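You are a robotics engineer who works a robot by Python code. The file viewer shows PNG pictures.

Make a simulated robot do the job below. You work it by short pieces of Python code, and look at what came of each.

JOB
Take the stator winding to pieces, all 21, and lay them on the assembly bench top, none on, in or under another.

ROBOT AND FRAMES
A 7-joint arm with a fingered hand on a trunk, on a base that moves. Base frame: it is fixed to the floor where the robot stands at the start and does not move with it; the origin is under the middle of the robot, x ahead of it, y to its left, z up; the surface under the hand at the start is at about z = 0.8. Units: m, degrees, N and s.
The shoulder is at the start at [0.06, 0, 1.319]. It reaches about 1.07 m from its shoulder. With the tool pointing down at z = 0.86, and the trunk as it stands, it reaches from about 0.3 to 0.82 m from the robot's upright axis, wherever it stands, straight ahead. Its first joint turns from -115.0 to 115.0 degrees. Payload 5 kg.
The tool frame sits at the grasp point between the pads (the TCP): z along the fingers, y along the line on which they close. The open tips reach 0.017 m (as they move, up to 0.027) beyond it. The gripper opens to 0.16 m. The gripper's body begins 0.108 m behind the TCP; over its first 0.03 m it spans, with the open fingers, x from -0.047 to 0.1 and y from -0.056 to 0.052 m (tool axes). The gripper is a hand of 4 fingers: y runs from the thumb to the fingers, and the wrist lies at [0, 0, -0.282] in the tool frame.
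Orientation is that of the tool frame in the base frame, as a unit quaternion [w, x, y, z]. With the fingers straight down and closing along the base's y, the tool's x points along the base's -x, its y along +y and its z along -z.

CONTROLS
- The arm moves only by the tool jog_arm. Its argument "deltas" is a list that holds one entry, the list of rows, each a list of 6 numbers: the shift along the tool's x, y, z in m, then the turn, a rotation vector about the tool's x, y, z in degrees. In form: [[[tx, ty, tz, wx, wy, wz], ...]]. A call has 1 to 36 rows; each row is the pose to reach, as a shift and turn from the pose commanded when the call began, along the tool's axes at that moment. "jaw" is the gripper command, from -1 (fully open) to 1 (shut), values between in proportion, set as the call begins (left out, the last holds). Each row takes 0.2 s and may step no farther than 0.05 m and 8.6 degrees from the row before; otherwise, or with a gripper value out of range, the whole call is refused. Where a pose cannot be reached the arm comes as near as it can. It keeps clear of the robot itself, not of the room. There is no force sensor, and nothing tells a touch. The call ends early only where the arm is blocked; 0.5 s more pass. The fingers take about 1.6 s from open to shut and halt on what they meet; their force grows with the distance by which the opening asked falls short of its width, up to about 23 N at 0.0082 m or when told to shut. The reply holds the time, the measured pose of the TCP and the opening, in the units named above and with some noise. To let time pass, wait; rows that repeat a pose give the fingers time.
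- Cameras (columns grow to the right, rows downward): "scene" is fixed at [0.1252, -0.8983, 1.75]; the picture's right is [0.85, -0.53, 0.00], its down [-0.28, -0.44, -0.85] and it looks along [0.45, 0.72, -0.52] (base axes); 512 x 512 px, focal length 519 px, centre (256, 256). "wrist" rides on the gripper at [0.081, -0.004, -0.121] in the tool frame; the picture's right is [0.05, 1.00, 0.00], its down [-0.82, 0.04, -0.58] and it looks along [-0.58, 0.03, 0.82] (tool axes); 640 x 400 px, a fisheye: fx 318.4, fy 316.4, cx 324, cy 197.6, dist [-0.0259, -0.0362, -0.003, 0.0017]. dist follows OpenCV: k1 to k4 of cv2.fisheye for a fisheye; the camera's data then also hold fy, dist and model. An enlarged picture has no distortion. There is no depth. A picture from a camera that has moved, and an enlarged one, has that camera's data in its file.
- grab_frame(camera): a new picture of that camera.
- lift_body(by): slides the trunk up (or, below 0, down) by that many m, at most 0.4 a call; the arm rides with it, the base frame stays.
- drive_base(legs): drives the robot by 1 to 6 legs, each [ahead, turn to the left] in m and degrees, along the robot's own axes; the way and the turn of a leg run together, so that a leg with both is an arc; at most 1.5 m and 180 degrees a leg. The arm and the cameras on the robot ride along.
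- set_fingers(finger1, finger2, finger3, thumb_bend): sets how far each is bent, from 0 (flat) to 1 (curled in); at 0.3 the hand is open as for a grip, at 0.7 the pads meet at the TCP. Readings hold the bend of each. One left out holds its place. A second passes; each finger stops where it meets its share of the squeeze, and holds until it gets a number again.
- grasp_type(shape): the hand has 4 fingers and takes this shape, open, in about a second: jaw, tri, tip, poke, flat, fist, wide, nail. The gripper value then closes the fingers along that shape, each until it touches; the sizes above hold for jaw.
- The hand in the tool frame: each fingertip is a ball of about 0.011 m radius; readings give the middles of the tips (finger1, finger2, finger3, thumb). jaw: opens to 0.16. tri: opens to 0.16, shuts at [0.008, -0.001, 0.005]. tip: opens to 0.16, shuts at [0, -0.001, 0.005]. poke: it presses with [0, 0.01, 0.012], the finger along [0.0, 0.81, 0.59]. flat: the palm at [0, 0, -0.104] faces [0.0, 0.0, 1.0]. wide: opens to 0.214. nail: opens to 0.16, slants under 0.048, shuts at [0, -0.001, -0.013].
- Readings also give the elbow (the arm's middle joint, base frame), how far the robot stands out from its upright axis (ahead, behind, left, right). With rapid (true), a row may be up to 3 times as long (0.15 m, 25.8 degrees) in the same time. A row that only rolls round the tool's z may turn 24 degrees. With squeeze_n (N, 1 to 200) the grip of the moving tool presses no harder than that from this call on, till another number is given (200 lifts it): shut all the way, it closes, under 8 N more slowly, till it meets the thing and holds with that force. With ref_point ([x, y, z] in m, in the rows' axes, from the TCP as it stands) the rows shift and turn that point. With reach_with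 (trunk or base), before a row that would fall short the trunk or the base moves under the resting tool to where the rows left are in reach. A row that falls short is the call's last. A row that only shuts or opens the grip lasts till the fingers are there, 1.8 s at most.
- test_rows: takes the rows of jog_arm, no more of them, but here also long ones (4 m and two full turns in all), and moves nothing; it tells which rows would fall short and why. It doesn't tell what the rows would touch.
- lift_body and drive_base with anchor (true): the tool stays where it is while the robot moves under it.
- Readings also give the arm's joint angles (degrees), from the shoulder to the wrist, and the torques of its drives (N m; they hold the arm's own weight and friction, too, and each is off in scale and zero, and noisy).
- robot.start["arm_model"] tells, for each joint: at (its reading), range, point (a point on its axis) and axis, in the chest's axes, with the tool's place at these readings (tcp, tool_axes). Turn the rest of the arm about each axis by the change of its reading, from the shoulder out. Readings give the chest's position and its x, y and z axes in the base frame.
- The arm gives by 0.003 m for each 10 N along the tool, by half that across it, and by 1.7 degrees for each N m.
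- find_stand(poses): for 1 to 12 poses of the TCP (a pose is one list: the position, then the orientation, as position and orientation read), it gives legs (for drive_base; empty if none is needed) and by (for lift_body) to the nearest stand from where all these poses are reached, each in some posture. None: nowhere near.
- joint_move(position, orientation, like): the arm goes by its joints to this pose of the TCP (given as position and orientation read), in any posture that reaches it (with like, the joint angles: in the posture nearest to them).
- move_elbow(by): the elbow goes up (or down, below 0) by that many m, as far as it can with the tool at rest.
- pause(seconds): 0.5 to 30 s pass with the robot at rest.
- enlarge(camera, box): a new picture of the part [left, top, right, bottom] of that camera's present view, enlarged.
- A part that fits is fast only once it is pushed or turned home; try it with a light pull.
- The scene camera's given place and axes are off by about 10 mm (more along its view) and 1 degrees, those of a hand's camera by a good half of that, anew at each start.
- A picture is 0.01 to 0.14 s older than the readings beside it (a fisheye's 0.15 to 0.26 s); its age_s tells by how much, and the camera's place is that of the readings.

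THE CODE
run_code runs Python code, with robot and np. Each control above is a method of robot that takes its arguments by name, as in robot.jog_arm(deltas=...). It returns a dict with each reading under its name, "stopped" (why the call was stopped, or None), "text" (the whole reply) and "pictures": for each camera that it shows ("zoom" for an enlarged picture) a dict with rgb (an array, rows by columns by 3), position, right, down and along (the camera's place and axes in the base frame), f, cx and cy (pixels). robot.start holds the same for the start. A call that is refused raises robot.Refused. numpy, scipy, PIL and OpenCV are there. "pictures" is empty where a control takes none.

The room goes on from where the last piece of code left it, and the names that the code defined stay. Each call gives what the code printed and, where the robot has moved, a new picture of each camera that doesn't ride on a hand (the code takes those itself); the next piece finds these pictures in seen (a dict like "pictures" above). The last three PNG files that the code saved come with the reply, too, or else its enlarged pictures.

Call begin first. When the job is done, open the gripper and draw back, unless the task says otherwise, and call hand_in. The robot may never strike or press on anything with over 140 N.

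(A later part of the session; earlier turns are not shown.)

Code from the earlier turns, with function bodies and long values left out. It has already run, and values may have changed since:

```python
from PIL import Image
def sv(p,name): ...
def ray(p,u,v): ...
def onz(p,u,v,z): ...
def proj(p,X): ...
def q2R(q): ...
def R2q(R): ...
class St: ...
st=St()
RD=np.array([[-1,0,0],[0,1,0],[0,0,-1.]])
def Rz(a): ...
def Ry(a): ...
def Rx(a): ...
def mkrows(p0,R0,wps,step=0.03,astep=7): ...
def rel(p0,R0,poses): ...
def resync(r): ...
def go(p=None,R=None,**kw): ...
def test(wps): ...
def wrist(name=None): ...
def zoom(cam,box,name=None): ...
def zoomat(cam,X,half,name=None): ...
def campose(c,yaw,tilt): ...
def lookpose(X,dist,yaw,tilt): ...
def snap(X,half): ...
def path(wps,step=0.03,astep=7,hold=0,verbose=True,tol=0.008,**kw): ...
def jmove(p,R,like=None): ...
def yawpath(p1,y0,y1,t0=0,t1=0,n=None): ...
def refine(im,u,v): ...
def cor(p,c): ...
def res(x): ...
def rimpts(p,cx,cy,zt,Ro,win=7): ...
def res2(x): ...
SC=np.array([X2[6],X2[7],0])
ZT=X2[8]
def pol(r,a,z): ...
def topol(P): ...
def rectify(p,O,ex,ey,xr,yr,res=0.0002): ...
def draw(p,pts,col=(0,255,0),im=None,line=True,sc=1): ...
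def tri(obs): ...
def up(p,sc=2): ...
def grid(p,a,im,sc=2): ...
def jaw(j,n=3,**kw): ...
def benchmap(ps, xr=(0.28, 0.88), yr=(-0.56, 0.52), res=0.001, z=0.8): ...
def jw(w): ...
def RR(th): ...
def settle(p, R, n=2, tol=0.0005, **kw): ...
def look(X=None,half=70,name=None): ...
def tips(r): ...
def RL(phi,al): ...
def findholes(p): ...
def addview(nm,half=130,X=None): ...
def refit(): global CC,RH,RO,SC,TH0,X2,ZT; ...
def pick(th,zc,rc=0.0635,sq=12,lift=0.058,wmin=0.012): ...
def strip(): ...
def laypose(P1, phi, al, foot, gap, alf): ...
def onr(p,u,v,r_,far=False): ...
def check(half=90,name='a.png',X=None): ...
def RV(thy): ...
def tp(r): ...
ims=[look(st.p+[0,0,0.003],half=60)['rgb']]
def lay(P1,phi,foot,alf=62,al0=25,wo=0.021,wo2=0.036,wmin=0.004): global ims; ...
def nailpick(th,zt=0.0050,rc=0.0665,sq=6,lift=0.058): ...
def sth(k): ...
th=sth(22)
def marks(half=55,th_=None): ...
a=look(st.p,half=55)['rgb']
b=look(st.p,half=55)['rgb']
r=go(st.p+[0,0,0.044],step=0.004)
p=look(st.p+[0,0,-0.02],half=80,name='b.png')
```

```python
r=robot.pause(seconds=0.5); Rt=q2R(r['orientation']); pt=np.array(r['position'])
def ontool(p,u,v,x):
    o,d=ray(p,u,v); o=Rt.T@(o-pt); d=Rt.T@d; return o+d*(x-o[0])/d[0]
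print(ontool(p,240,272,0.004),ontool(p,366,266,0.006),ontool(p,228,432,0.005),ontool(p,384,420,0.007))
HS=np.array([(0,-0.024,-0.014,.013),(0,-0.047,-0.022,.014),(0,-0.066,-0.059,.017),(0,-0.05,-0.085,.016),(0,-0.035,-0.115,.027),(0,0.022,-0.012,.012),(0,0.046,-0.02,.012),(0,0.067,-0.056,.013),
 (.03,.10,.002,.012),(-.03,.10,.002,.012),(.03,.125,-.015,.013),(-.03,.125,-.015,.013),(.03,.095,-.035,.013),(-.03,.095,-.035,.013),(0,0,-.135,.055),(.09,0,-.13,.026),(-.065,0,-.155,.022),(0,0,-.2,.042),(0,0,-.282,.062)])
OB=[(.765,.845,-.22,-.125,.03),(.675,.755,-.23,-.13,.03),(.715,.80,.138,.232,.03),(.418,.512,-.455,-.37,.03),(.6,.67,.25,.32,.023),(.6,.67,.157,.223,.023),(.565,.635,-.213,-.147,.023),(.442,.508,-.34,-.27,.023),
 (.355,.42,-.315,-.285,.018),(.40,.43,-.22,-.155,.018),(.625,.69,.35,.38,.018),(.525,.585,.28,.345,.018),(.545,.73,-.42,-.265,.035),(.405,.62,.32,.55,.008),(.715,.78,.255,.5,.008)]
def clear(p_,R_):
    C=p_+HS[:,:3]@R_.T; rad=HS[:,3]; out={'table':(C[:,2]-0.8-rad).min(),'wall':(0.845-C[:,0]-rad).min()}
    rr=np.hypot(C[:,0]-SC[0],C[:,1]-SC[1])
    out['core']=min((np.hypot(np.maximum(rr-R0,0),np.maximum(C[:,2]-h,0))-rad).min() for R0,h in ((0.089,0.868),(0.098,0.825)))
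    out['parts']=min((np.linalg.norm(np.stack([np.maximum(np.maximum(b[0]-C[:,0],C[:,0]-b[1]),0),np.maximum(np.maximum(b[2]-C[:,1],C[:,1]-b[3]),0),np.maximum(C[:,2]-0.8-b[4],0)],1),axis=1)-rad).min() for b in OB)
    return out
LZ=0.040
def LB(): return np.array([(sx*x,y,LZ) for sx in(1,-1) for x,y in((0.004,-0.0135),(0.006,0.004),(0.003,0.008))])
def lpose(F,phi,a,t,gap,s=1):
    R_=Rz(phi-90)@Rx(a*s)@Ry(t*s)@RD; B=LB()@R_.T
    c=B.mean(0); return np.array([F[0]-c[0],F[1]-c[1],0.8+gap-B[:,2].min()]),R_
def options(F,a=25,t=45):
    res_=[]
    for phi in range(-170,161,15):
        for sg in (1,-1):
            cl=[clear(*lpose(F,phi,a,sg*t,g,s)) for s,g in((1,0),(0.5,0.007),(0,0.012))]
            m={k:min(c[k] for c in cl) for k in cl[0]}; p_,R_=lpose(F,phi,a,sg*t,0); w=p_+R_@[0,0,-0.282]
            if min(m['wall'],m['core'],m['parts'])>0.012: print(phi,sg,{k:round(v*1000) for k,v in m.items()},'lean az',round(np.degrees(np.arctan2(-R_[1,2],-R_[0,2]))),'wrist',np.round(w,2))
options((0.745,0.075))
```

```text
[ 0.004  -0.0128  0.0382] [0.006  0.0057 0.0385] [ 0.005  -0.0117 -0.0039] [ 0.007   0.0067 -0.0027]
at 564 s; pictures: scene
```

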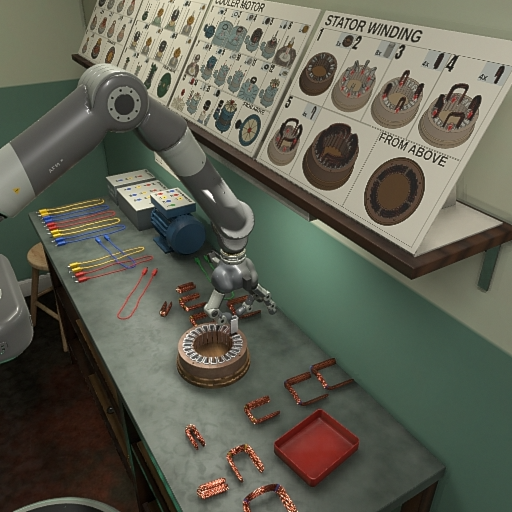

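```python
LZ=0.0385
def options(F,a=25,t=45,n=5):
    res_=[]
    for phi in range(-170,161,10):
        for sg in (1,-1):
            cl=[clear(*lpose(F,phi,a,sg*t,g,s)) for s,g in((1,0),(0.6,0.02))]
            m={k:min(c[k] for c in cl) for k in cl[0]}; p_,R_=lpose(F,phi,a,sg*t,0); w=p_+R_@[0,0,-0.282]
            res_.append((min(m['wall'],m['core'],m['parts']),phi,sg,{k:round(v*1000) for k,v in m.items()},'lean',round(np.degrees(np.arctan2(-R_[1,2],-R_[0,2]))),np.round(w,2)))
    res_.sort(key=lambda x:-x[0])
    print(F)
    for x in res_[:n]: print('  ',*x[1:])
for F in [(0.77,0.07),(0.77,-0.01),(0.72,0.06),(0.72,-0.05),(0.53,0.2),(0.5,-0.13),(0.39,-0.07),(0.39,0.03),(0.39,0.13),(0.41,0.23)]: options(F)
```

```text
(0.77, 0.07)
   130 -1 {'table': 13, 'wall': 37, 'core': 8, 'parts': 43} lean -117 [ 0.66 -0.15  1.01]
   140 -1 {'table': 13, 'wall': 21, 'core': 8, 'parts': 28} lean -107 [ 0.7  -0.16  1.01]
   -80 1 {'table': 13, 'wall': 38, 'core': -1, 'parts': 2} lean 167 [0.53 0.12 1.01]
   150 -1 {'table': 13, 'wall': 6, 'core': -3, 'parts': 16} lean -97 [ 0.74 -0.17  1.01]
   -70 1 {'table': 13, 'wall': 24, 'core': -4, 'parts': 13} lean 177 [0.52 0.08 1.01]
(0.77, -0.01)
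   -130 1 {'table': 13, 'wall': 15, 'core': 13, 'parts': 21} lean 117 [0.66 0.21 1.01]
   -120 1 {'table': 13, 'wall': 21, 'core': 8, 'parts': 22} lean 127 [0.62 0.19 1.01]
   -140 1 {'table': 13, 'wall': 9, 'core': 6, 'parts': 23} lean 107 [0.7  0.22 1.01]
   110 -1 {'table': 13, 'wall': 63, 'core': 12, 'parts': 1} lean -137 [ 0.59 -0.18  1.01]
   -110 1 {'table': 13, 'wall': 29, 'core': 1, 'parts': 26} lean 137 [0.59 0.16 1.01]
(0.72, 0.06)
   0 -1 {'table': 13, 'wall': 0, 'core': 10, 'parts': 9} lean 113 [0.62 0.29 1.01]
   -80 1 {'table': 13, 'wall': 88, 'core': -4, 'parts': 13} lean 167 [0.48 0.11 1.01]
   -90 1 {'table': 13, 'wall': 95, 'core': -4, 'parts': 5} lean 157 [0.49 0.16 1.01]
   10 -1 {'table': 13, 'wall': 8, 'core': -4, 'parts': 12} lean 123 [0.59 0.27 1.01]
   -100 1 {'table': 13, 'wall': 87, 'core': -5, 'parts': 3} lean 147 [0.51 0.19 1.01]
(0.72, -0.05)
   -20 1 {'table': 13, 'wall': 12, 'core': 14, 'parts': 13} lean -133 [ 0.55 -0.23  1.01]
   -10 1 {'table': 13, 'wall': 8, 'core': 26, 'parts': 16} lean -123 [ 0.59 -0.26  1.01]
   0 1 {'table': 13, 'wall': 0, 'core': 40, 'parts': 17} lean -113 [ 0.62 -0.28  1.01]
   -130 1 {'table': 13, 'wall': 65, 'core': -2, 'parts': 54} lean 117 [0.61 0.17 1.01]
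   -30 1 {'table': 13, 'wall': 20, 'core': -2, 'parts': 13} lean -143 [ 0.52 -0.2   1.01]
(0.53, 0.2)
   80 -1 {'table': 13, 'wall': 278, 'core': 33, 'parts': 33} lean -167 [0.29 0.15 1.01]
   70 -1 {'table': 13, 'wall': 264, 'core': 46, 'parts': 26} lean -177 [0.28 0.19 1.01]
   40 -1 {'table': 13, 'wall': 220, 'core': 80, 'parts': 25} lean 153 [0.31 0.31 1.01]
   50 -1 {'table': 13, 'wall': 232, 'core': 69, 'parts': 25} lean 163 [0.3  0.27 1.01]
   60 -1 {'table': 13, 'wall': 247, 'core': 57, 'parts': 25} lean 173 [0.29 0.23 1.01]
(0.5, -0.13)
   -70 1 {'table': 13, 'wall': 294, 'core': 54, 'parts': 38} lean 177 [ 0.25 -0.12  1.01]
   -80 1 {'table': 13, 'wall': 308, 'core': 43, 'parts': 38} lean 167 [ 0.26 -0.08  1.01]
   -60 1 {'table': 13, 'wall': 277, 'core': 65, 'parts': 32} lean -173 [ 0.26 -0.16  1.01]
   -90 1 {'table': 13, 'wall': 315, 'core': 30, 'parts': 31} lean 157 [ 0.27 -0.03  1.01]
   -50 1 {'table': 13, 'wall': 262, 'core': 76, 'parts': 24} lean -163 [ 0.27 -0.2   1.01]
(0.39, -0.07)
   -110 1 {'table': 13, 'wall': 409, 'core': 79, 'parts': 71} lean 137 [0.21 0.1  1.01]
   -100 1 {'table': 13, 'wall': 417, 'core': 90, 'parts': 67} lean 147 [0.18 0.06 1.01]
   -120 1 {'table': 13, 'wall': 401, 'core': 67, 'parts': 77} lean 127 [0.24 0.13 1.01]
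   -90 1 {'table': 13, 'wall': 425, 'core': 100, 'parts': 56} lean 157 [0.16 0.03 1.01]
   80 -1 {'table': 13, 'wall': 418, 'core': 55, 'parts': 57} lean -167 [ 0.15 -0.12  1.01]
(0.39, 0.03)
   -100 1 {'table': 13, 'wall': 417, 'core': 92, 'parts': 115} lean 147 [0.18 0.16 1.01]
   100 -1 {'table': 13, 'wall': 448, 'core': 91, 'parts': 92} lean -147 [ 0.18 -0.1   1.01]
   90 -1 {'table': 13, 'wall': 433, 'core': 88, 'parts': 110} lean -157 [ 0.16 -0.07  1.01]
   -90 1 {'table': 13, 'wall': 425, 'core': 86, 'parts': 105} lean 157 [0.16 0.13 1.01]
   -110 1 {'table': 13, 'wall': 409, 'core': 86, 'parts': 119} lean 137 [0.21 0.2  1.01]
(0.39, 0.13)
   80 -1 {'table': 13, 'wall': 418, 'core': 111, 'parts': 102} lean -167 [0.15 0.08 1.01]
   90 -1 {'table': 13, 'wall': 433, 'core': 101, 'parts': 115} lean -157 [0.16 0.03 1.01]
   100 -1 {'table': 13, 'wall': 448, 'core': 91, 'parts': 126} lean -147 [ 0.18 -0.    1.01]
   70 -1 {'table': 13, 'wall': 404, 'core': 117, 'parts': 90} lean -177 [0.14 0.12 1.01]
   -110 1 {'table': 13, 'wall': 409, 'core': 97, 'parts': 86} lean 137 [0.21 0.3  1.01]
(0.41, 0.23)
   120 -1 {'table': 13, 'wall': 413, 'core': 79, 'parts': 81} lean -127 [0.26 0.03 1.01]
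   110 -1 {'table': 13, 'wall': 423, 'core': 94, 'parts': 75} lean -137 [0.23 0.06 1.01]
   -60 1 {'table': 13, 'wall': 367, 'core': 64, 'parts': 74} lean -173 [0.17 0.2  1.01]
   100 -1 {'table': 13, 'wall': 428, 'core': 109, 'parts': 62} lean -147 [0.2  0.1  1.01]
   -70 1 {'table': 13, 'wall': 384, 'core': 69, 'parts': 62} lean 177 [0.16 0.24 1.01]
at 564 s; pictures: none, as the robot has not moved
```

```python
def pathclear(wps,step=0.012):
    cl=[clear(*w) for w in mkrows(st.p,st.R,wps,step,5)]
    return {k:round(min(c[k] for c in cl)*1000) for k in cl[0]}
def layliner(F,phi,sg,via,a=25,t=45):
    global ims
    w1=via+[lpose(F,phi,a,sg*t,0.04,0.35)]; w2=[lpose(F,phi,a,sg*t,g,s) for s,g in((0.6,0.02),(0.8,0.012),(1,0.006))]; w3=[lpose(F,phi,a,sg*t,0.0003)]
    c=pathclear(w1+w2+w3); print(c); assert min(c.values())>=6
    t_=test(w1+w2+w3); assert 'every row' in t_['text']
    r=path(w1,step=0.015,astep=5); assert r['width']>0.009
    r=path(w2,step=0.01,astep=4); print(r['joint angles'],r['elbow']); r=path(w3,step=0.003)
    ims=[]
    def sp():
        robot.pause(seconds=0.5); ims.append(look(st.p+st.R@[0,0,0.015],half=85)['rgb'][:,70:570])
    sp(); r=jaw(jw(0.026),n=3); sp()
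    go(st.p-st.R[:,2]*0.012+[0,0,0.004],step=0.006,verbose=False); r=go(st.p+[0,0,0.06],step=0.015); sp()
    Image.fromarray(np.hstack(ims)).save('a.png'); zoomat('scene',np.array([F[0],F[1],0.81]),50,'c.png')
F=(0.53,-0.20)
layliner(F,-70,1,[(st.p+[0,0,0.008],st.R),(np.array([0.62,-0.08,0.92]),RR(-20)),(np.array([0.56,-0.16,0.905]),RR(-55))])
```

```text
{'table': 13, 'wall': 75, 'core': 54, 'parts': 12}
every row is in reach
fingertips at the last pose, as now bent (base frame): [[0.55, -0.273, 0.897], [0.497, -0.213, 0.848], [0.516, -0.3, 0.855], [0.483, -0.18, 0.833]]
t 568.8 pos [0.519, -0.1971, 0.8792] err mm [ 0.6  1.6 -0.6] deg [-0.12 -0.07 -0.11] w 0.0139
t 572.0 pos [0.5, -0.1993, 0.8388] err mm [-0.6 -0.4 -0.1] deg [0.08 0.01 0.13] w 0.0062
[74.9, 77.2, 26.9, 128.7, -13.2, -55.5, 24.3] [0.1761, -0.3685, 1.3557]
t 572.9 pos [0.5, -0.1998, 0.8334] err mm [-0.6 -0.9  0.2] deg [ 0.09 -0.13  0.17] w 0.0062
t 577.6 pos [0.4904, -0.1978, 0.9052] err mm [-1.   0.7  0.3] deg [ 0.13 -0.    0.03] w 0.0261
at 578 s; pictures: scene, a.png, c.png
```

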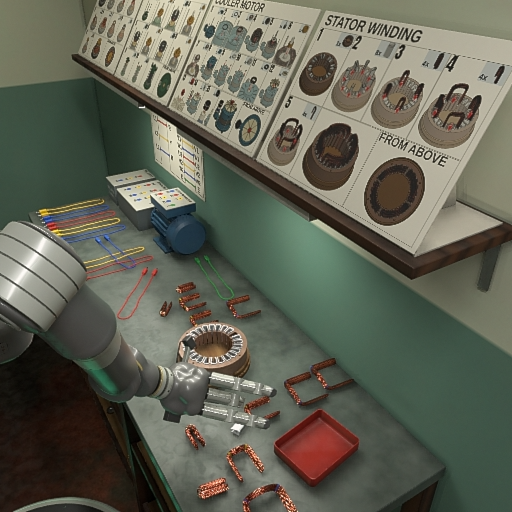

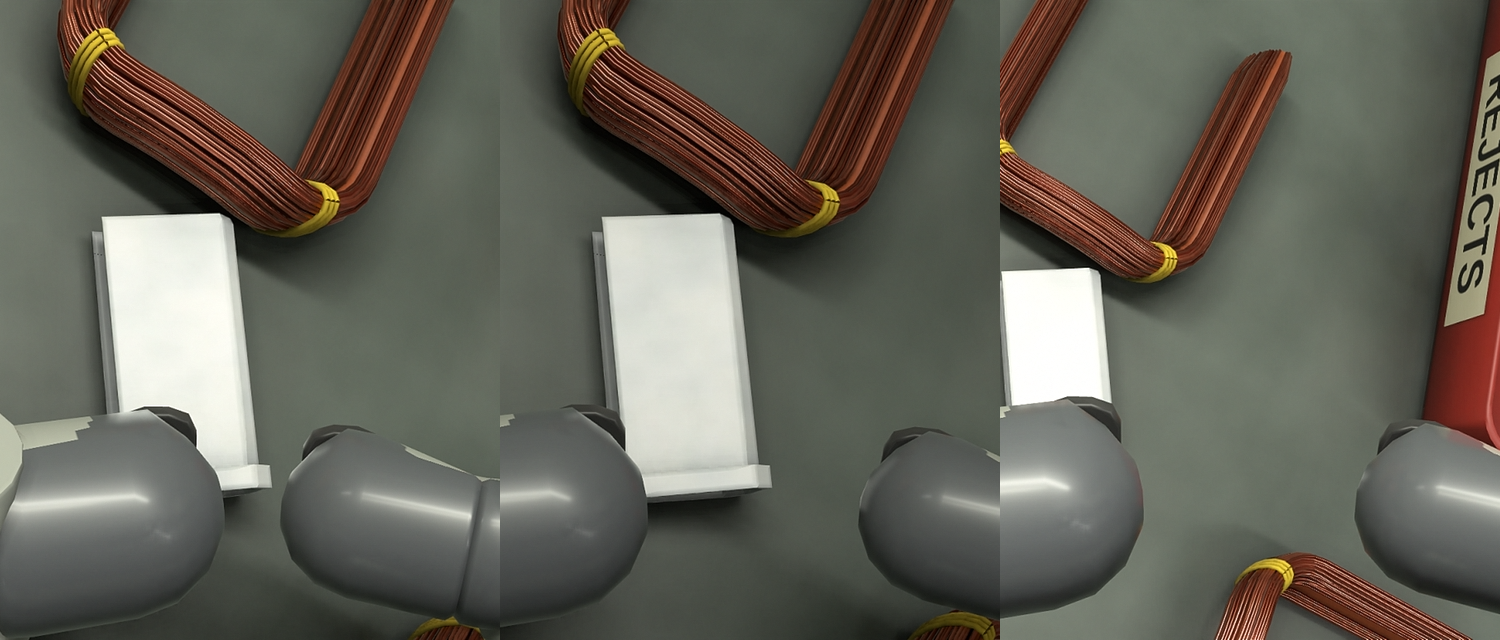

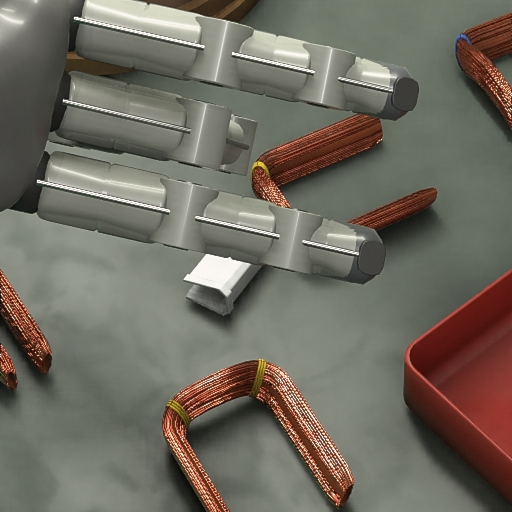

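```python
OB.append((.50,.55,-.225,-.185,.014))
def linerpick(k,sq=5,zc=10.6):
    global th
    th=sth(k) if sth(k)<165 else sth(k)-360
    r=jaw(jw(0.027),n=2)
    go(pol(0.067,th,ZT+0.016),RR(th),step=0.01,verbose=False)
    r=go(pol(0.067,th,ZT+0.005),RR(th),step=0.003,verbose=False)
    er=np.array([np.cos(np.radians(th)),np.sin(np.radians(th)),0]); et=np.array([-er[1],er[0],0])
    # sideways correction, then creep down
    for i in range(3):
        T=tips(r)[[1,3]].mean(0); e=T-pol(0.0655,th,T[2])
        if abs(e@et)<0.0009 and abs(e@er)<0.002: break
        r=go(st.p-0.6*e,step=0.002,verbose=False)
    for i in range(8):
        dz=(tips(r)[1][2]-ZT)*1000-zc
        if dz<0.5: break
        r=go(st.p-[0,0,min(0.002,dz*0.0006)],step=0.002,verbose=False)
    print('open',r['position'],tp(r),round(th,1))
    r=jaw(0.92,n=8,squeeze_n=sq); r=robot.pause(seconds=0.5); print('grip',r['position'],r['width'],tp(r))
    a=look(st.p,half=55)['rgb']
    r=go(st.p+[0,0,0.008],step=0.002,verbose=False); robot.pause(seconds=0.5); print('up',r['position'],r['width'],tp(r)); b=look(st.p,half=55)['rgb']
    Image.fromarray(np.hstack([a,b])).save('b.png'); return r
path([(st.p+[0.01,0,0.03],st.R),(np.array([0.56,-0.1,0.94]),RR(-40)),(pol(0.067,sth(19),0.90),RR(sth(19)))],step=0.025); print(st.last['joint angles'])
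r=linerpick(19,sq=6)
```

```text
t 581.6 pos [0.6143, -0.0156, 0.8999] err mm [-0.9 -0.7 -0.1] deg [-0.2   0.16  0.1 ] w 0.0261
[-5.2, 53.2, -8.5, 98.5, 4.8, 34.1, 19.1]
open [0.6161, -0.0149, 0.8614] [array([ 91.2, -39.3,  10.7]), array([ 42.2, -38.6,  12.8])] -39.8
grip [0.6153, -0.0144, 0.8605] 0.0151 [array([ 83.4, -39.2,   9.6]), array([ 44.9, -38.8,  12. ])]
up [0.615, -0.0145, 0.8691] 0.0144 [array([ 83.2, -39.4,  18.2]), array([ 44.7, -39.2,  20.6])]
at 591 s; pictures: scene, b.png
```

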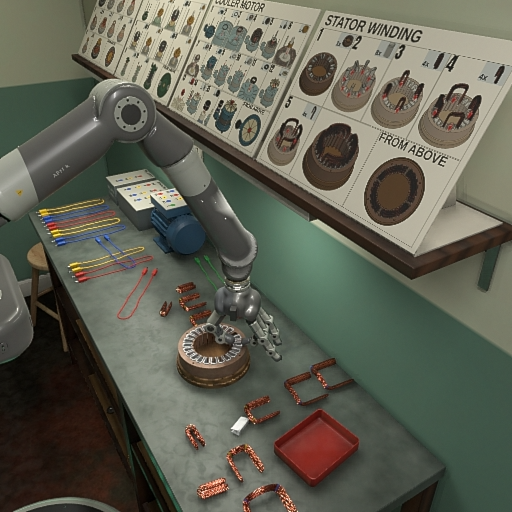

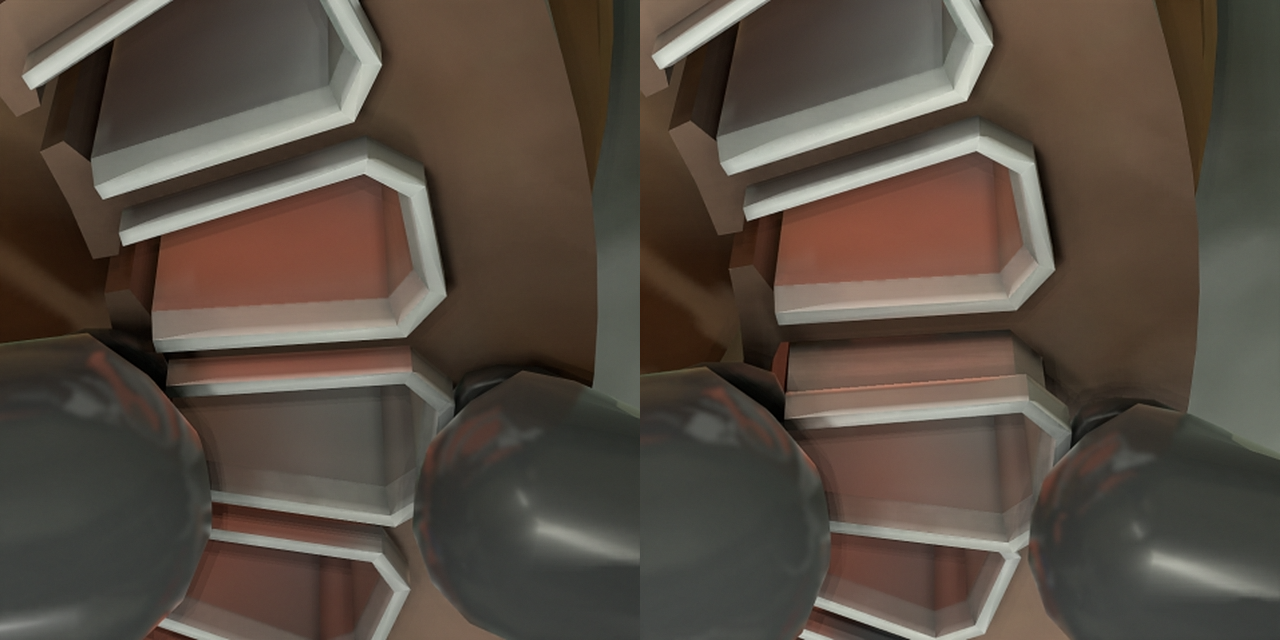

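```python
def layliner(F,phi,sg,via,a=22,t=42,a0=8):
    global ims
    w1=via+[lpose(F,phi,a0,0,0.03),lpose(F,phi,a0,0,0.005)]
    w2=[lpose(F,phi,a0+(a-a0)*s,sg*t*s,0.004) for s in (0.15,0.3,0.5,0.75,1)]; w3=[lpose(F,phi,a,sg*t,0.001)]
    c=pathclear(w1+w2+w3); print(c); assert min(c.values())>=6
    t_=robot.test_rows(deltas=[rel(st.p,st.R,w1+w2+w3)]); assert 'every row' in t_['text'],t_['text']
    r=path(w1,step=0.012,astep=4)
    if r['width']<0.009: raise RuntimeError('lost')
    ims=[]
    def sp():
        robot.pause(seconds=0.5); ims.append(look(st.p+st.R@[0,0,0.015],half=85)['rgb'][:,120:520])
    sp()
    r=path(w2+w3,step=0.008,astep=3); print(r['joint angles'],r['elbow'])
    sp(); r=jaw(jw(0.026),n=3); sp()
    go(st.p-st.R[:,2]*0.012+[0,0,0.004],step=0.006,verbose=False); r=go(st.p+[0,0,0.06],step=0.015); sp()
    Image.fromarray(np.hstack(ims)).save('a.png'); zoomat('scene',np.array([F[0],F[1],0.81]),50,'c.png')
r=go(st.p+[0,0,0.048],step=0.004); assert r['width']>0.009
F=(0.505,-0.125)
layliner(F,-80,1,[(np.array([0.58,-0.09,0.918]),RR(-55)),(np.array([0.53,-0.12,0.895]),RR(-75))])
```

```text
t 594.2 pos [0.6157, -0.0155, 0.9169] err mm [ 0.5 -0.6  0.7] deg [-0.05  0.1   0.1 ] w 0.0143
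{'table': 19, 'wall': 109, 'core': 14, 'parts': 25}
t 598.3 pos [0.5048, -0.1209, 0.8452] err mm [ 0.6 -0.7  0.2] deg [-0.05 -0.12 -0.1 ] w 0.0143
t 602.8 pos [0.4764, -0.1195, 0.8349] err mm [-1.4 -0.1 -0.2] deg [ 0.35 -0.08  0.03] w 0.0143
[31.4, 71.5, 8.3, 137.0, 18.7, -86.5, 69.2] [0.3872, -0.1953, 1.3904]
t 607.8 pos [0.4701, -0.1174, 0.908] err mm [0.7 0.1 0.7] deg [0.19 0.17 0.04] w 0.0252
at 608 s; pictures: scene, a.png, c.png
```

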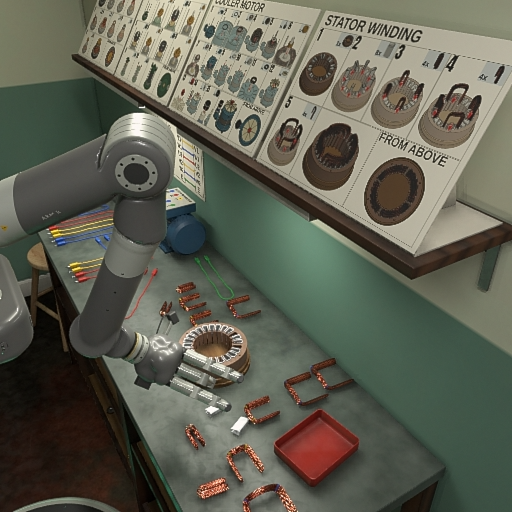

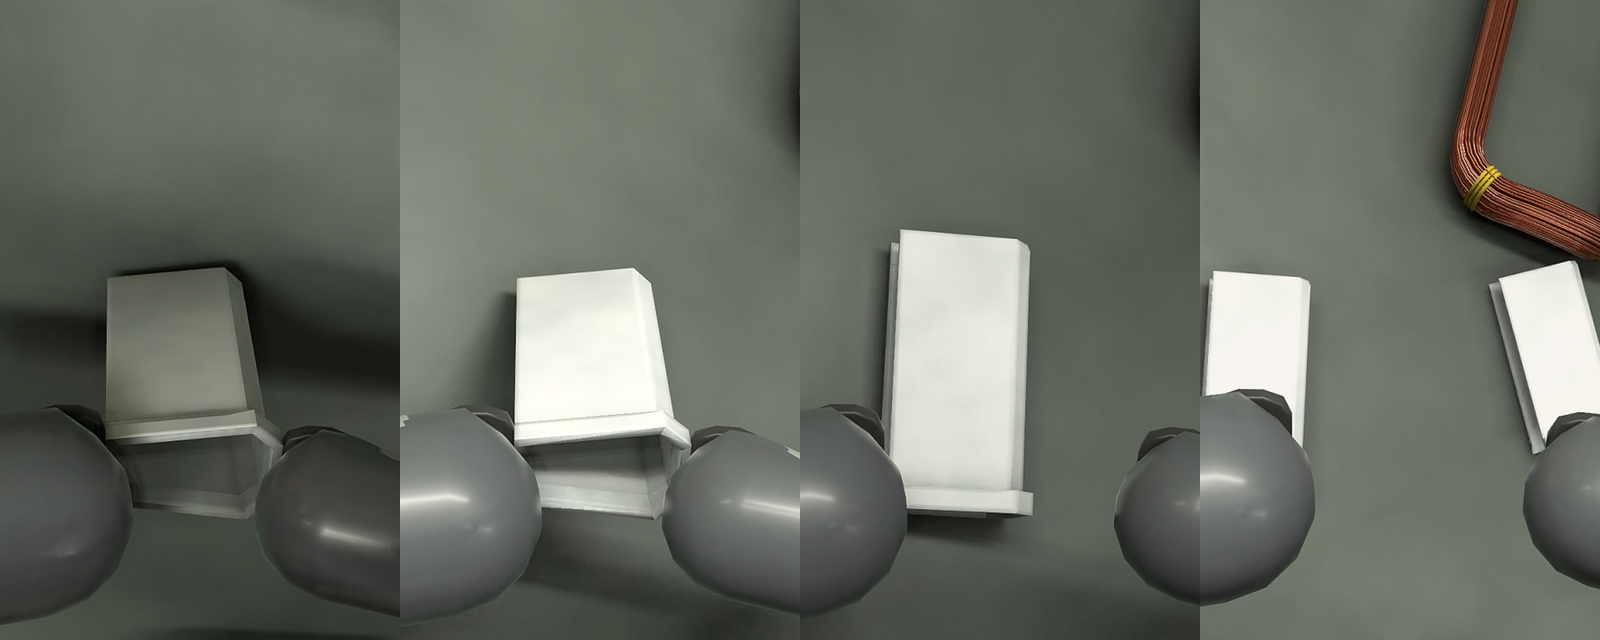

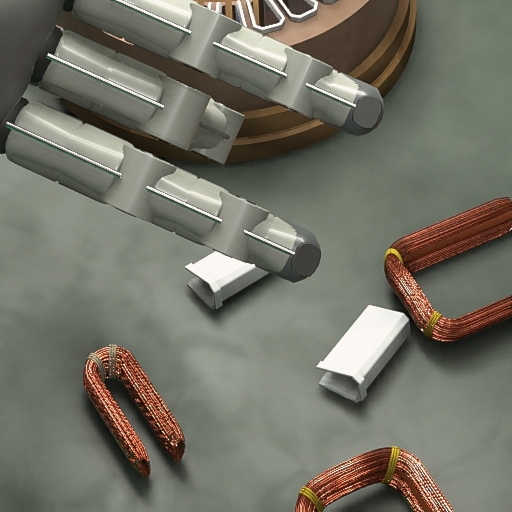

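```python
OB.append((.465,.52,-.14,-.105,.014))
path([(st.p+[0.01,0,0.03],st.R),(np.array([0.54,-0.06,0.95]),RR(-40)),(np.array([0.59,0.04,0.94]),RR(20)),(pol(0.067,sth(1),0.90),RR(sth(1)))],step=0.025); print(st.last['joint angles'])
r=linerpick(1,sq=6)
```

```text
STOPPED None [-0.1317 -0.1979  0.0168] [  41.7257  -36.8156 -113.7623] time: 608.9
position: [0.4749, -0.1184, 0.9168]
orientation: [0.144, 0.907, 0.149, 0.365]
width: 0.0252
shape: nail
bend: [0.02, 0.69, 0.02, 0.54]
fingertips: [[0.0302, 0.1229, -0.013], [0.0001, 0.0225, -0.0123], [-0.0306, 0.1238, -0.015], [-0.0004, -0.0249, -0.0143]]
joint angles: [31.8, 56.6, 10.0, 146.8, 18.4, -80.2, 68.1]
joint torques: [0.14, -28.22, 1.78, 2.51, -0.23, -1.54, -0.04]
elbow: [0.3538, -0.1753, 1.488]
out of reach, approached as far as the arm can: row 1 (row 1: joint 4 at its end (1 is at the shoulder); short by 0.004 m and 0.0 degrees)
joints allow a turn about the tool's z of: [200.0, -250.0]
trunk travel left (down, up): [-0.914, 0.076]
robot x, y, heading: [-0.0015, -0.0011, 0.1]
stands out: [0.524, 0.302, 0.345, 0.345]
chest position: [0.0007, -0.0007, 1.304]
chest axes: [[1.0, 0.0, -0.0002], [0.0, 1.0, 0.0001], [0.0002, -0.0001, 1.0]]
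Traceback (most recent call last):
  File "code65", line 3, in <module>
    path([(st.p+[0.01,0,0.03],st.R),(np.array([0.54,-0.06,0.95]),RR(-40)),(np.array([0.59,0.04,0.94]),RR(20)),(pol(0.067,sth(1),0.90),RR(sth(1)))],step=0.025); print(st.last['joint angles'])
    ~~~~^^^^^^^^^^^^^^^^^^^^^^^^^^^^^^^^^^^^^^^^^^^^^^^^^^^^^^^^^^^^^^^^^^^^^^^^^^^^^^^^^^^^^^^^^^^^^^^^^^^^^^^^^^^^^^^^^^^^^^^^^^^^^^^^^^^^^^^^^^^^^^^^^^^^^^
  File "code9", line 11, in path
    print('STOPPED',r['stopped'],e,ea,r['text']); st.want=(st.p,st.R); resync(r); raise RuntimeError('stopped')
                                                                                  ^^^^^^^^^^^^^^^^^^^^^^^^^^^^^
RuntimeError: stopped
at 609 s; pictures: scene
```

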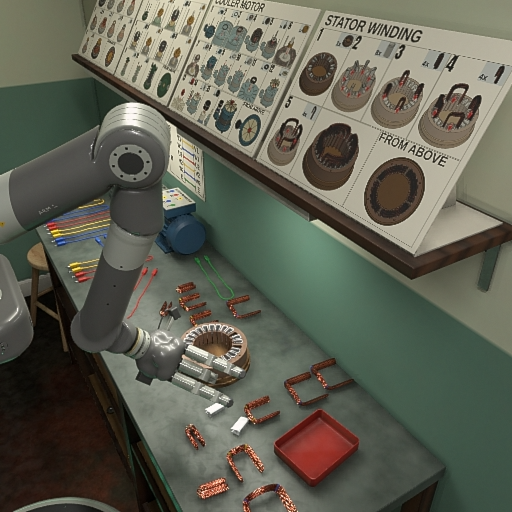

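```python
wps=[(np.array([0.50,-0.12,0.92]),Rz(-170)@Rx(10)@Ry(20)@RD),(np.array([0.54,-0.06,0.95]),RR(-45)),(np.array([0.59,0.04,0.94]),RR(20)),(pol(0.067,sth(1),0.90),RR(sth(1)))]
print(pathclear(wps)); t=test(wps); assert 'every row' in t['text']
path(wps,step=0.025); print(st.last['joint angles'],st.last['trunk travel left (down, up)'])
r=linerpick(1,sq=6)
```

```text
{'table': 86, 'wall': 113, 'core': 32, 'parts': 59}
every row is in reach
fingertips at the last pose, as now bent (base frame): [[0.663, 0.193, 0.913], [0.621, 0.097, 0.913], [0.709, 0.155, 0.916], [0.59, 0.061, 0.915]]
t 614.4 pos [0.6056, 0.0789, 0.9017] err mm [-1.  -0.6  1.7] deg [-0.28  0.22 -0.2 ] w 0.0252
[3.5, 53.5, 15.3, 99.4, -34.3, 35.5, -31.1] [-0.914, 0.076]
open [0.6076, 0.0784, 0.862] [array([91. , 49.1, 10.3]), array([41.5, 47.2, 12.7])] 50.2
grip [0.6076, 0.0782, 0.8621] 0.0131 [array([82.1, 49. ,  9.4]), array([43.4, 48.8, 13.5])]
up [0.6067, 0.0797, 0.8683] 0.0132 [array([82.6, 50.1, 15.6]), array([45.5, 51.4, 18.8])]
at 624 s; pictures: scene, b.png
```

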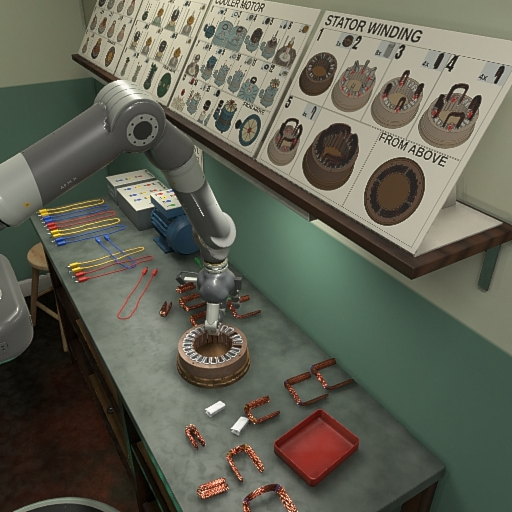

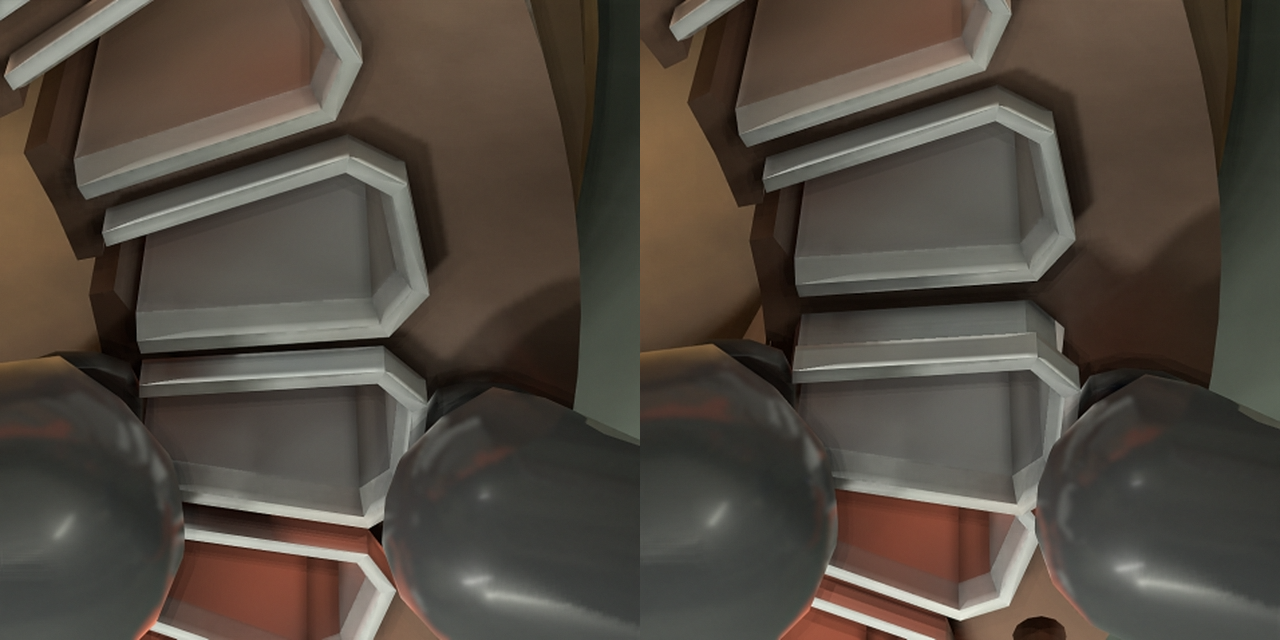

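```python
r=go(st.p+[0,0,0.048],step=0.004); assert r['width']>0.009
F=(0.555,0.20)
layliner(F,60,-1,[(np.array([0.58,0.15,0.918]),RR(55)),(np.array([0.555,0.19,0.895]),RR(60))])
```

```text
t 626.6 pos [0.6055, 0.0801, 0.9168] err mm [-1.1  0.6 -0.8] deg [-0.22  0.08 -0.35] w 0.0132
{'table': 19, 'wall': 127, 'core': 20, 'parts': 22}
t 630.6 pos [0.553, 0.196, 0.8437] err mm [ 0.4  0.2 -1.3] deg [-0.39  0.02 -0.34] w 0.0132
t 635.0 pos [0.5287, 0.2044, 0.8353] err mm [1.1 0.4 0.2] deg [-0.26 -0.01 -0.34] w 0.0132
[-81.6, 79.2, -35.5, 121.9, 33.7, -31.4, 8.8] [0.1394, 0.3804, 1.3454]
t 639.9 pos [0.5187, 0.2066, 0.9072] err mm [-0.2  1.5 -0.1] deg [-0.17  0.05 -0.18] w 0.0265
at 640 s; pictures: scene, a.png, c.png
```

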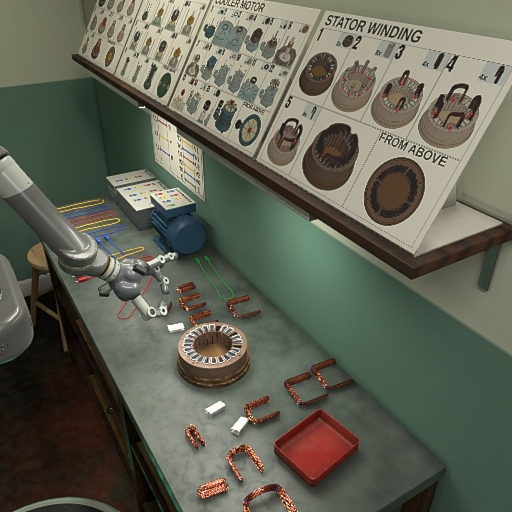

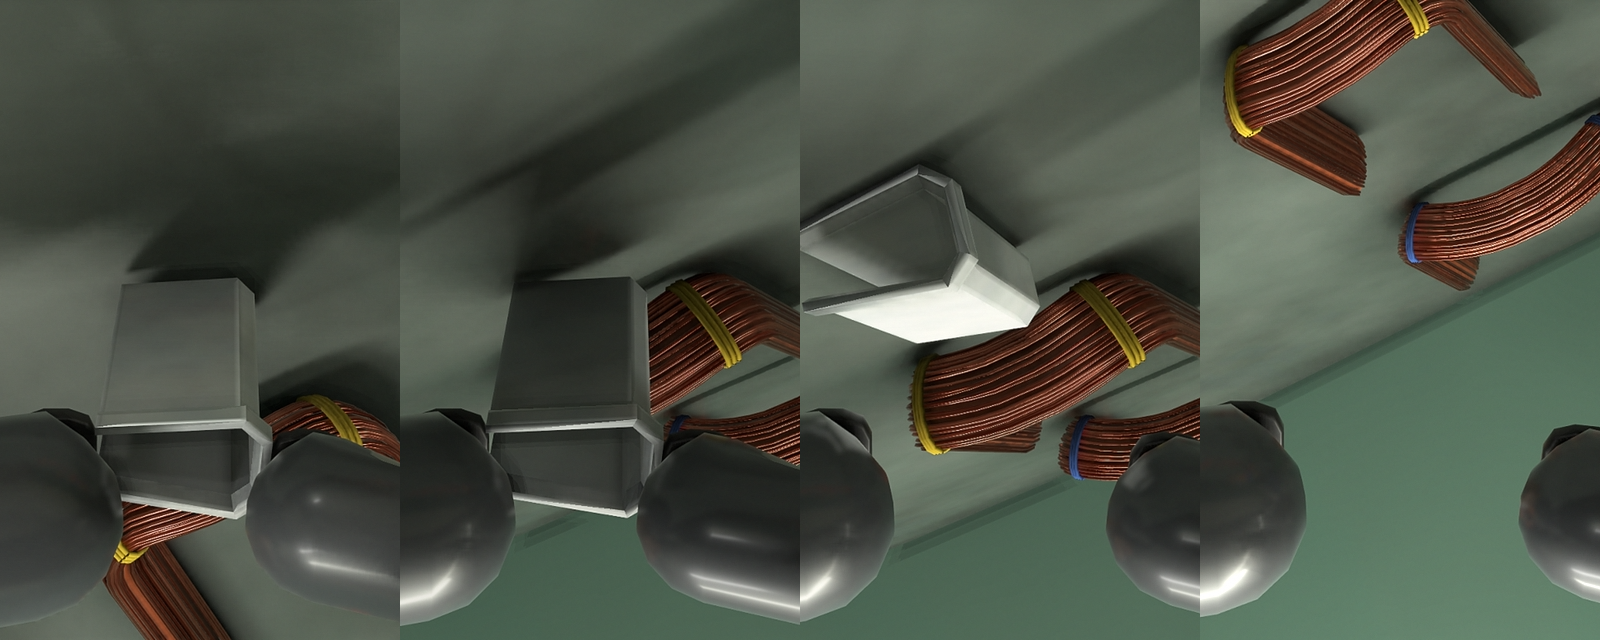

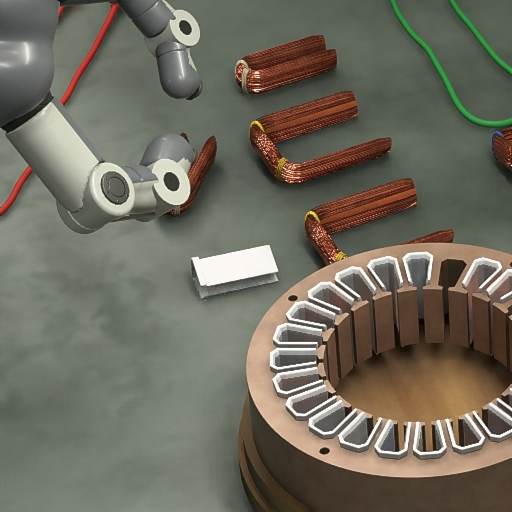

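```python
OB.append((.515,.57,.18,.215,.014))
def approach(k,via):
    th_=sth(k) if sth(k)<165 else sth(k)-360
    wps=via+[(pol(0.067,th_,0.90),RR(th_))]
    c=pathclear(wps); print(c); assert min(c.values())>10
    t_=robot.test_rows(deltas=[rel(st.p,st.R,wps)]); assert 'every row' in t_['text'],t_['text']
    path(wps,step=0.025); print(st.last['joint angles'],st.last['trunk travel left (down, up)'])
approach(4,[(np.array([0.54,0.18,0.93]),RR(70))])
r=linerpick(4,sq=6)
```

```text
{'table': 86, 'wall': 201, 'core': 32, 'parts': 66}
t 643.3 pos [0.5562, 0.0947, 0.8994] err mm [-1.4  0.  -0.6] deg [-0.11 -0.12 -0.29] w 0.0267
[3.2, 50.4, 16.7, 108.5, -38.7, 29.5, -66.3] [-0.914, 0.076]
open [0.5574, 0.0951, 0.862] [array([91.2, 95.1, 10.8]), array([41.2, 95.8, 13.4])] 95.2
grip [0.557, 0.0953, 0.8623] 0.0153 [array([84.7, 95.7, 11.9]), array([45.6, 97.1, 13.5])]
up [0.5563, 0.0952, 0.8692] 0.0148 [array([84.7, 96.2, 18.8]), array([45.6, 98. , 20.4])]
at 653 s; pictures: scene, b.png
```

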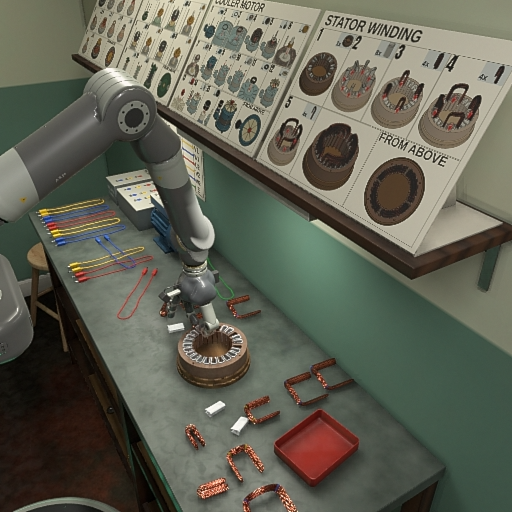

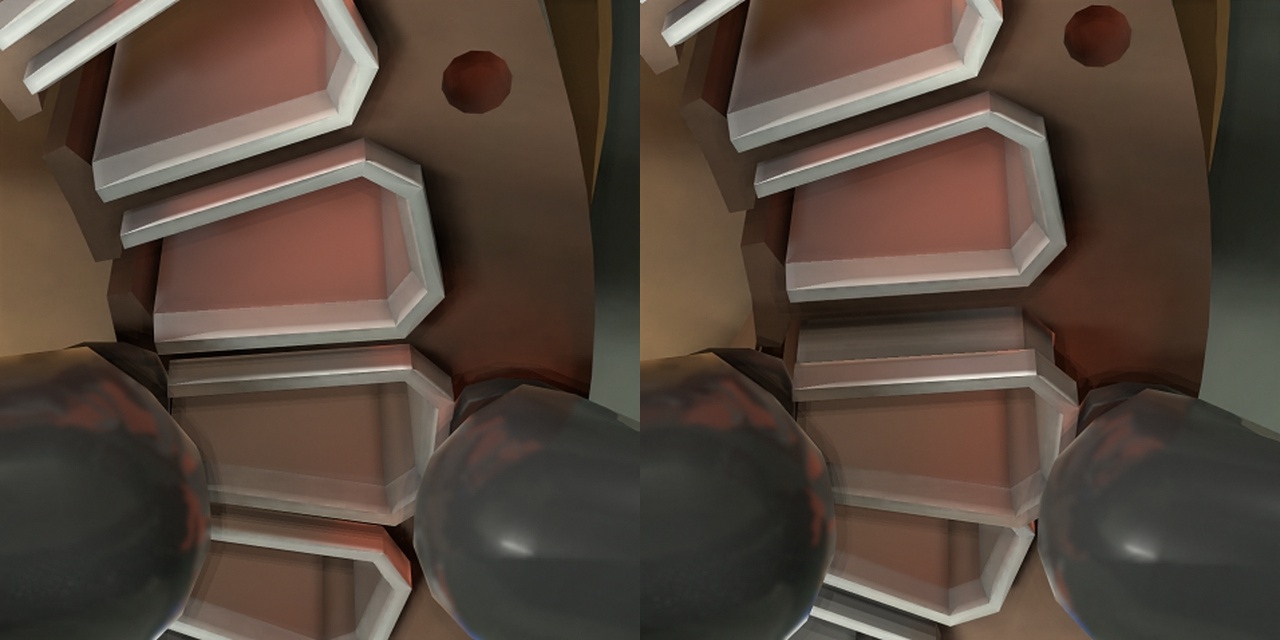

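```python
r=go(st.p+[0,0,0.048],step=0.004); assert r['width']>0.009
F=(0.47,0.255)
layliner(F,95,-1,[(np.array([0.52,0.16,0.918]),RR(95)),(np.array([0.48,0.23,0.89]),RR(95))])
```

```text
t 655.6 pos [0.5577, 0.0952, 0.9174] err mm [0.1 0.5 0. ] deg [-0.1  -0.23 -0.4 ] w 0.0143
{'table': 19, 'wall': 206, 'core': 50, 'parts': 33}
t 660.1 pos [0.472, 0.2507, 0.8436] err mm [ 1.6  0.5 -1.4] deg [-0.19 -0.23 -0.19] w 0.0143
t 664.5 pos [0.4456, 0.2435, 0.8342] err mm [ 0.4  1.  -0.9] deg [-0.42 -0.14 -0.02] w 0.0144
[-42.4, 69.4, -4.3, 134.5, 31.2, -81.9, -26.3] [0.342, 0.2502, 1.4044]
t 669.4 pos [0.4388, 0.2412, 0.9077] err mm [1.3 2.7 0.4] deg [-0.42 -0.14 -0.02] w 0.0259
at 670 s; pictures: scene, a.png, c.png
```

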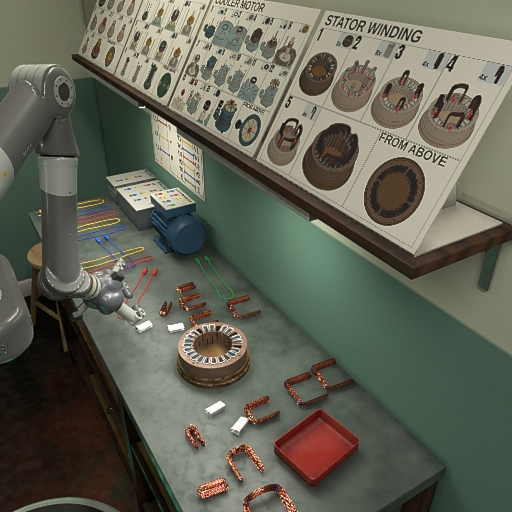

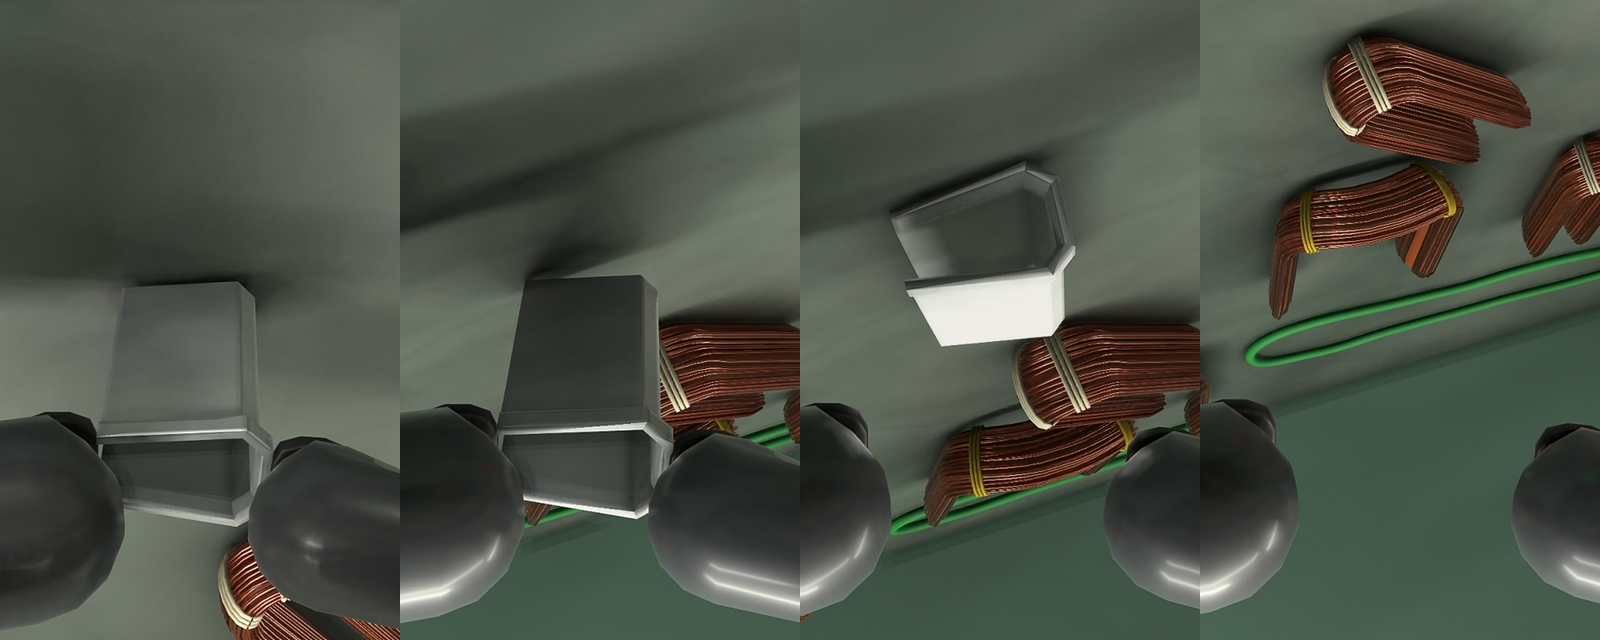

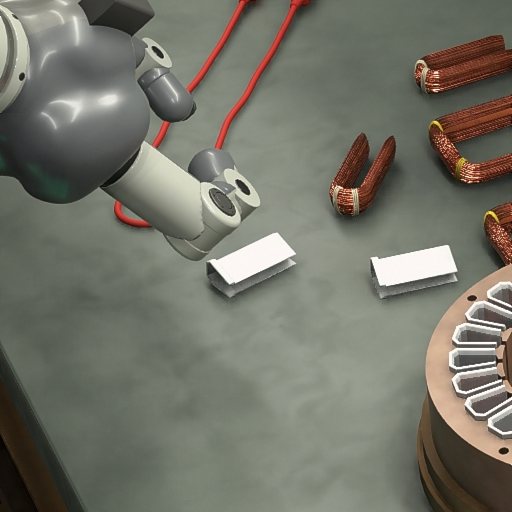

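```python
OB.append((.43,.485,.23,.275,.014))
approach(7,[(np.array([0.47,0.22,0.915]),Rz(10)@Rx(8)@Ry(-15)@RD),(np.array([0.50,0.14,0.93]),RR(115))])
r=linerpick(7,sq=6)
```

```text
{'table': 86, 'wall': 264, 'core': 32, 'parts': 86}
t 672.9 pos [0.511, 0.0704, 0.903] err mm [-1.2 -0.4  3. ] deg [-0.1  -0.05 -0.06] w 0.0259
[11.5, 48.6, 23.2, 117.4, -54.7, 27.4, -97.4] [-0.914, 0.076]
open [0.515, 0.0707, 0.8619] [array([ 88.1, 138.8,   9.8]), array([ 39. , 138.3,  12.9])] 140.2
grip [0.5147, 0.0709, 0.862] 0.0137 [array([ 83.1, 138.6,   9.8]), array([ 44. , 137.9,  12.6])]
up [0.5136, 0.0693, 0.8701] 0.0138 [array([ 82.1, 140.3,  18. ]), array([ 43.8, 140.4,  20.7])]
at 685 s; pictures: scene, b.png
```

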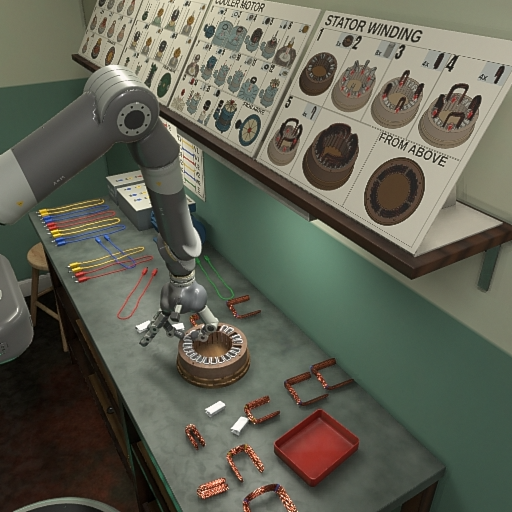

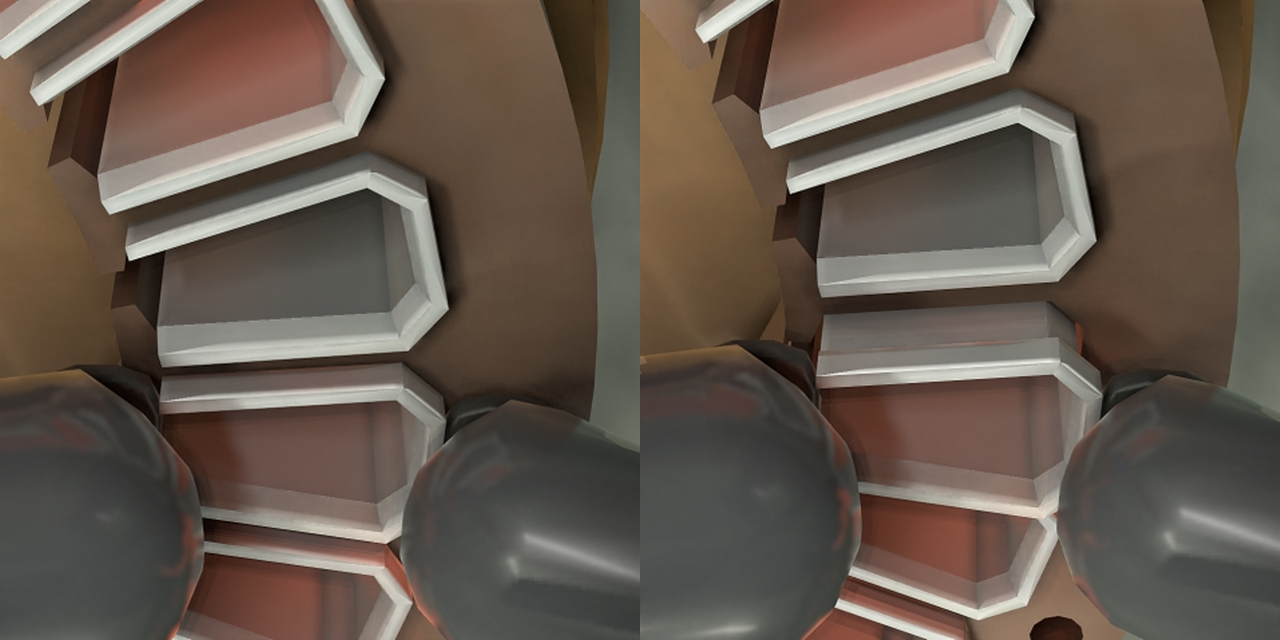

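```python
r=go(st.p+[0,0,0.048],step=0.004); assert r['width']>0.009
F=(0.455,0.18)
layliner(F,135,-1,[(np.array([0.475,0.12,0.918]),RR(135)),(np.array([0.457,0.17,0.89]),RR(135))])
```

```text
t 687.4 pos [0.5136, 0.07, 0.9182] err mm [ 0.  -0.1  0.7] deg [-0.21 -0.1  -0.42] w 0.0127
{'table': 19, 'wall': 271, 'core': -8, 'parts': 36}
Traceback (most recent call last):
  File "code71", line 4, in <module>
    layliner(F,135,-1,[(np.array([0.475,0.12,0.918]),RR(135)),(np.array([0.457,0.17,0.89]),RR(135))])
    ~~~~~~~~^^^^^^^^^^^^^^^^^^^^^^^^^^^^^^^^^^^^^^^^^^^^^^^^^^^^^^^^^^^^^^^^^^^^^^^^^^^^^^^^^^^^^^^^^
  File "code64", line 6, in layliner
    c=pathclear(w1+w2+w3); print(c); assert min(c.values())>=6
                                            ^^^^^^^^^^^^^^^^^^
AssertionError
at 687 s; pictures: scene
```

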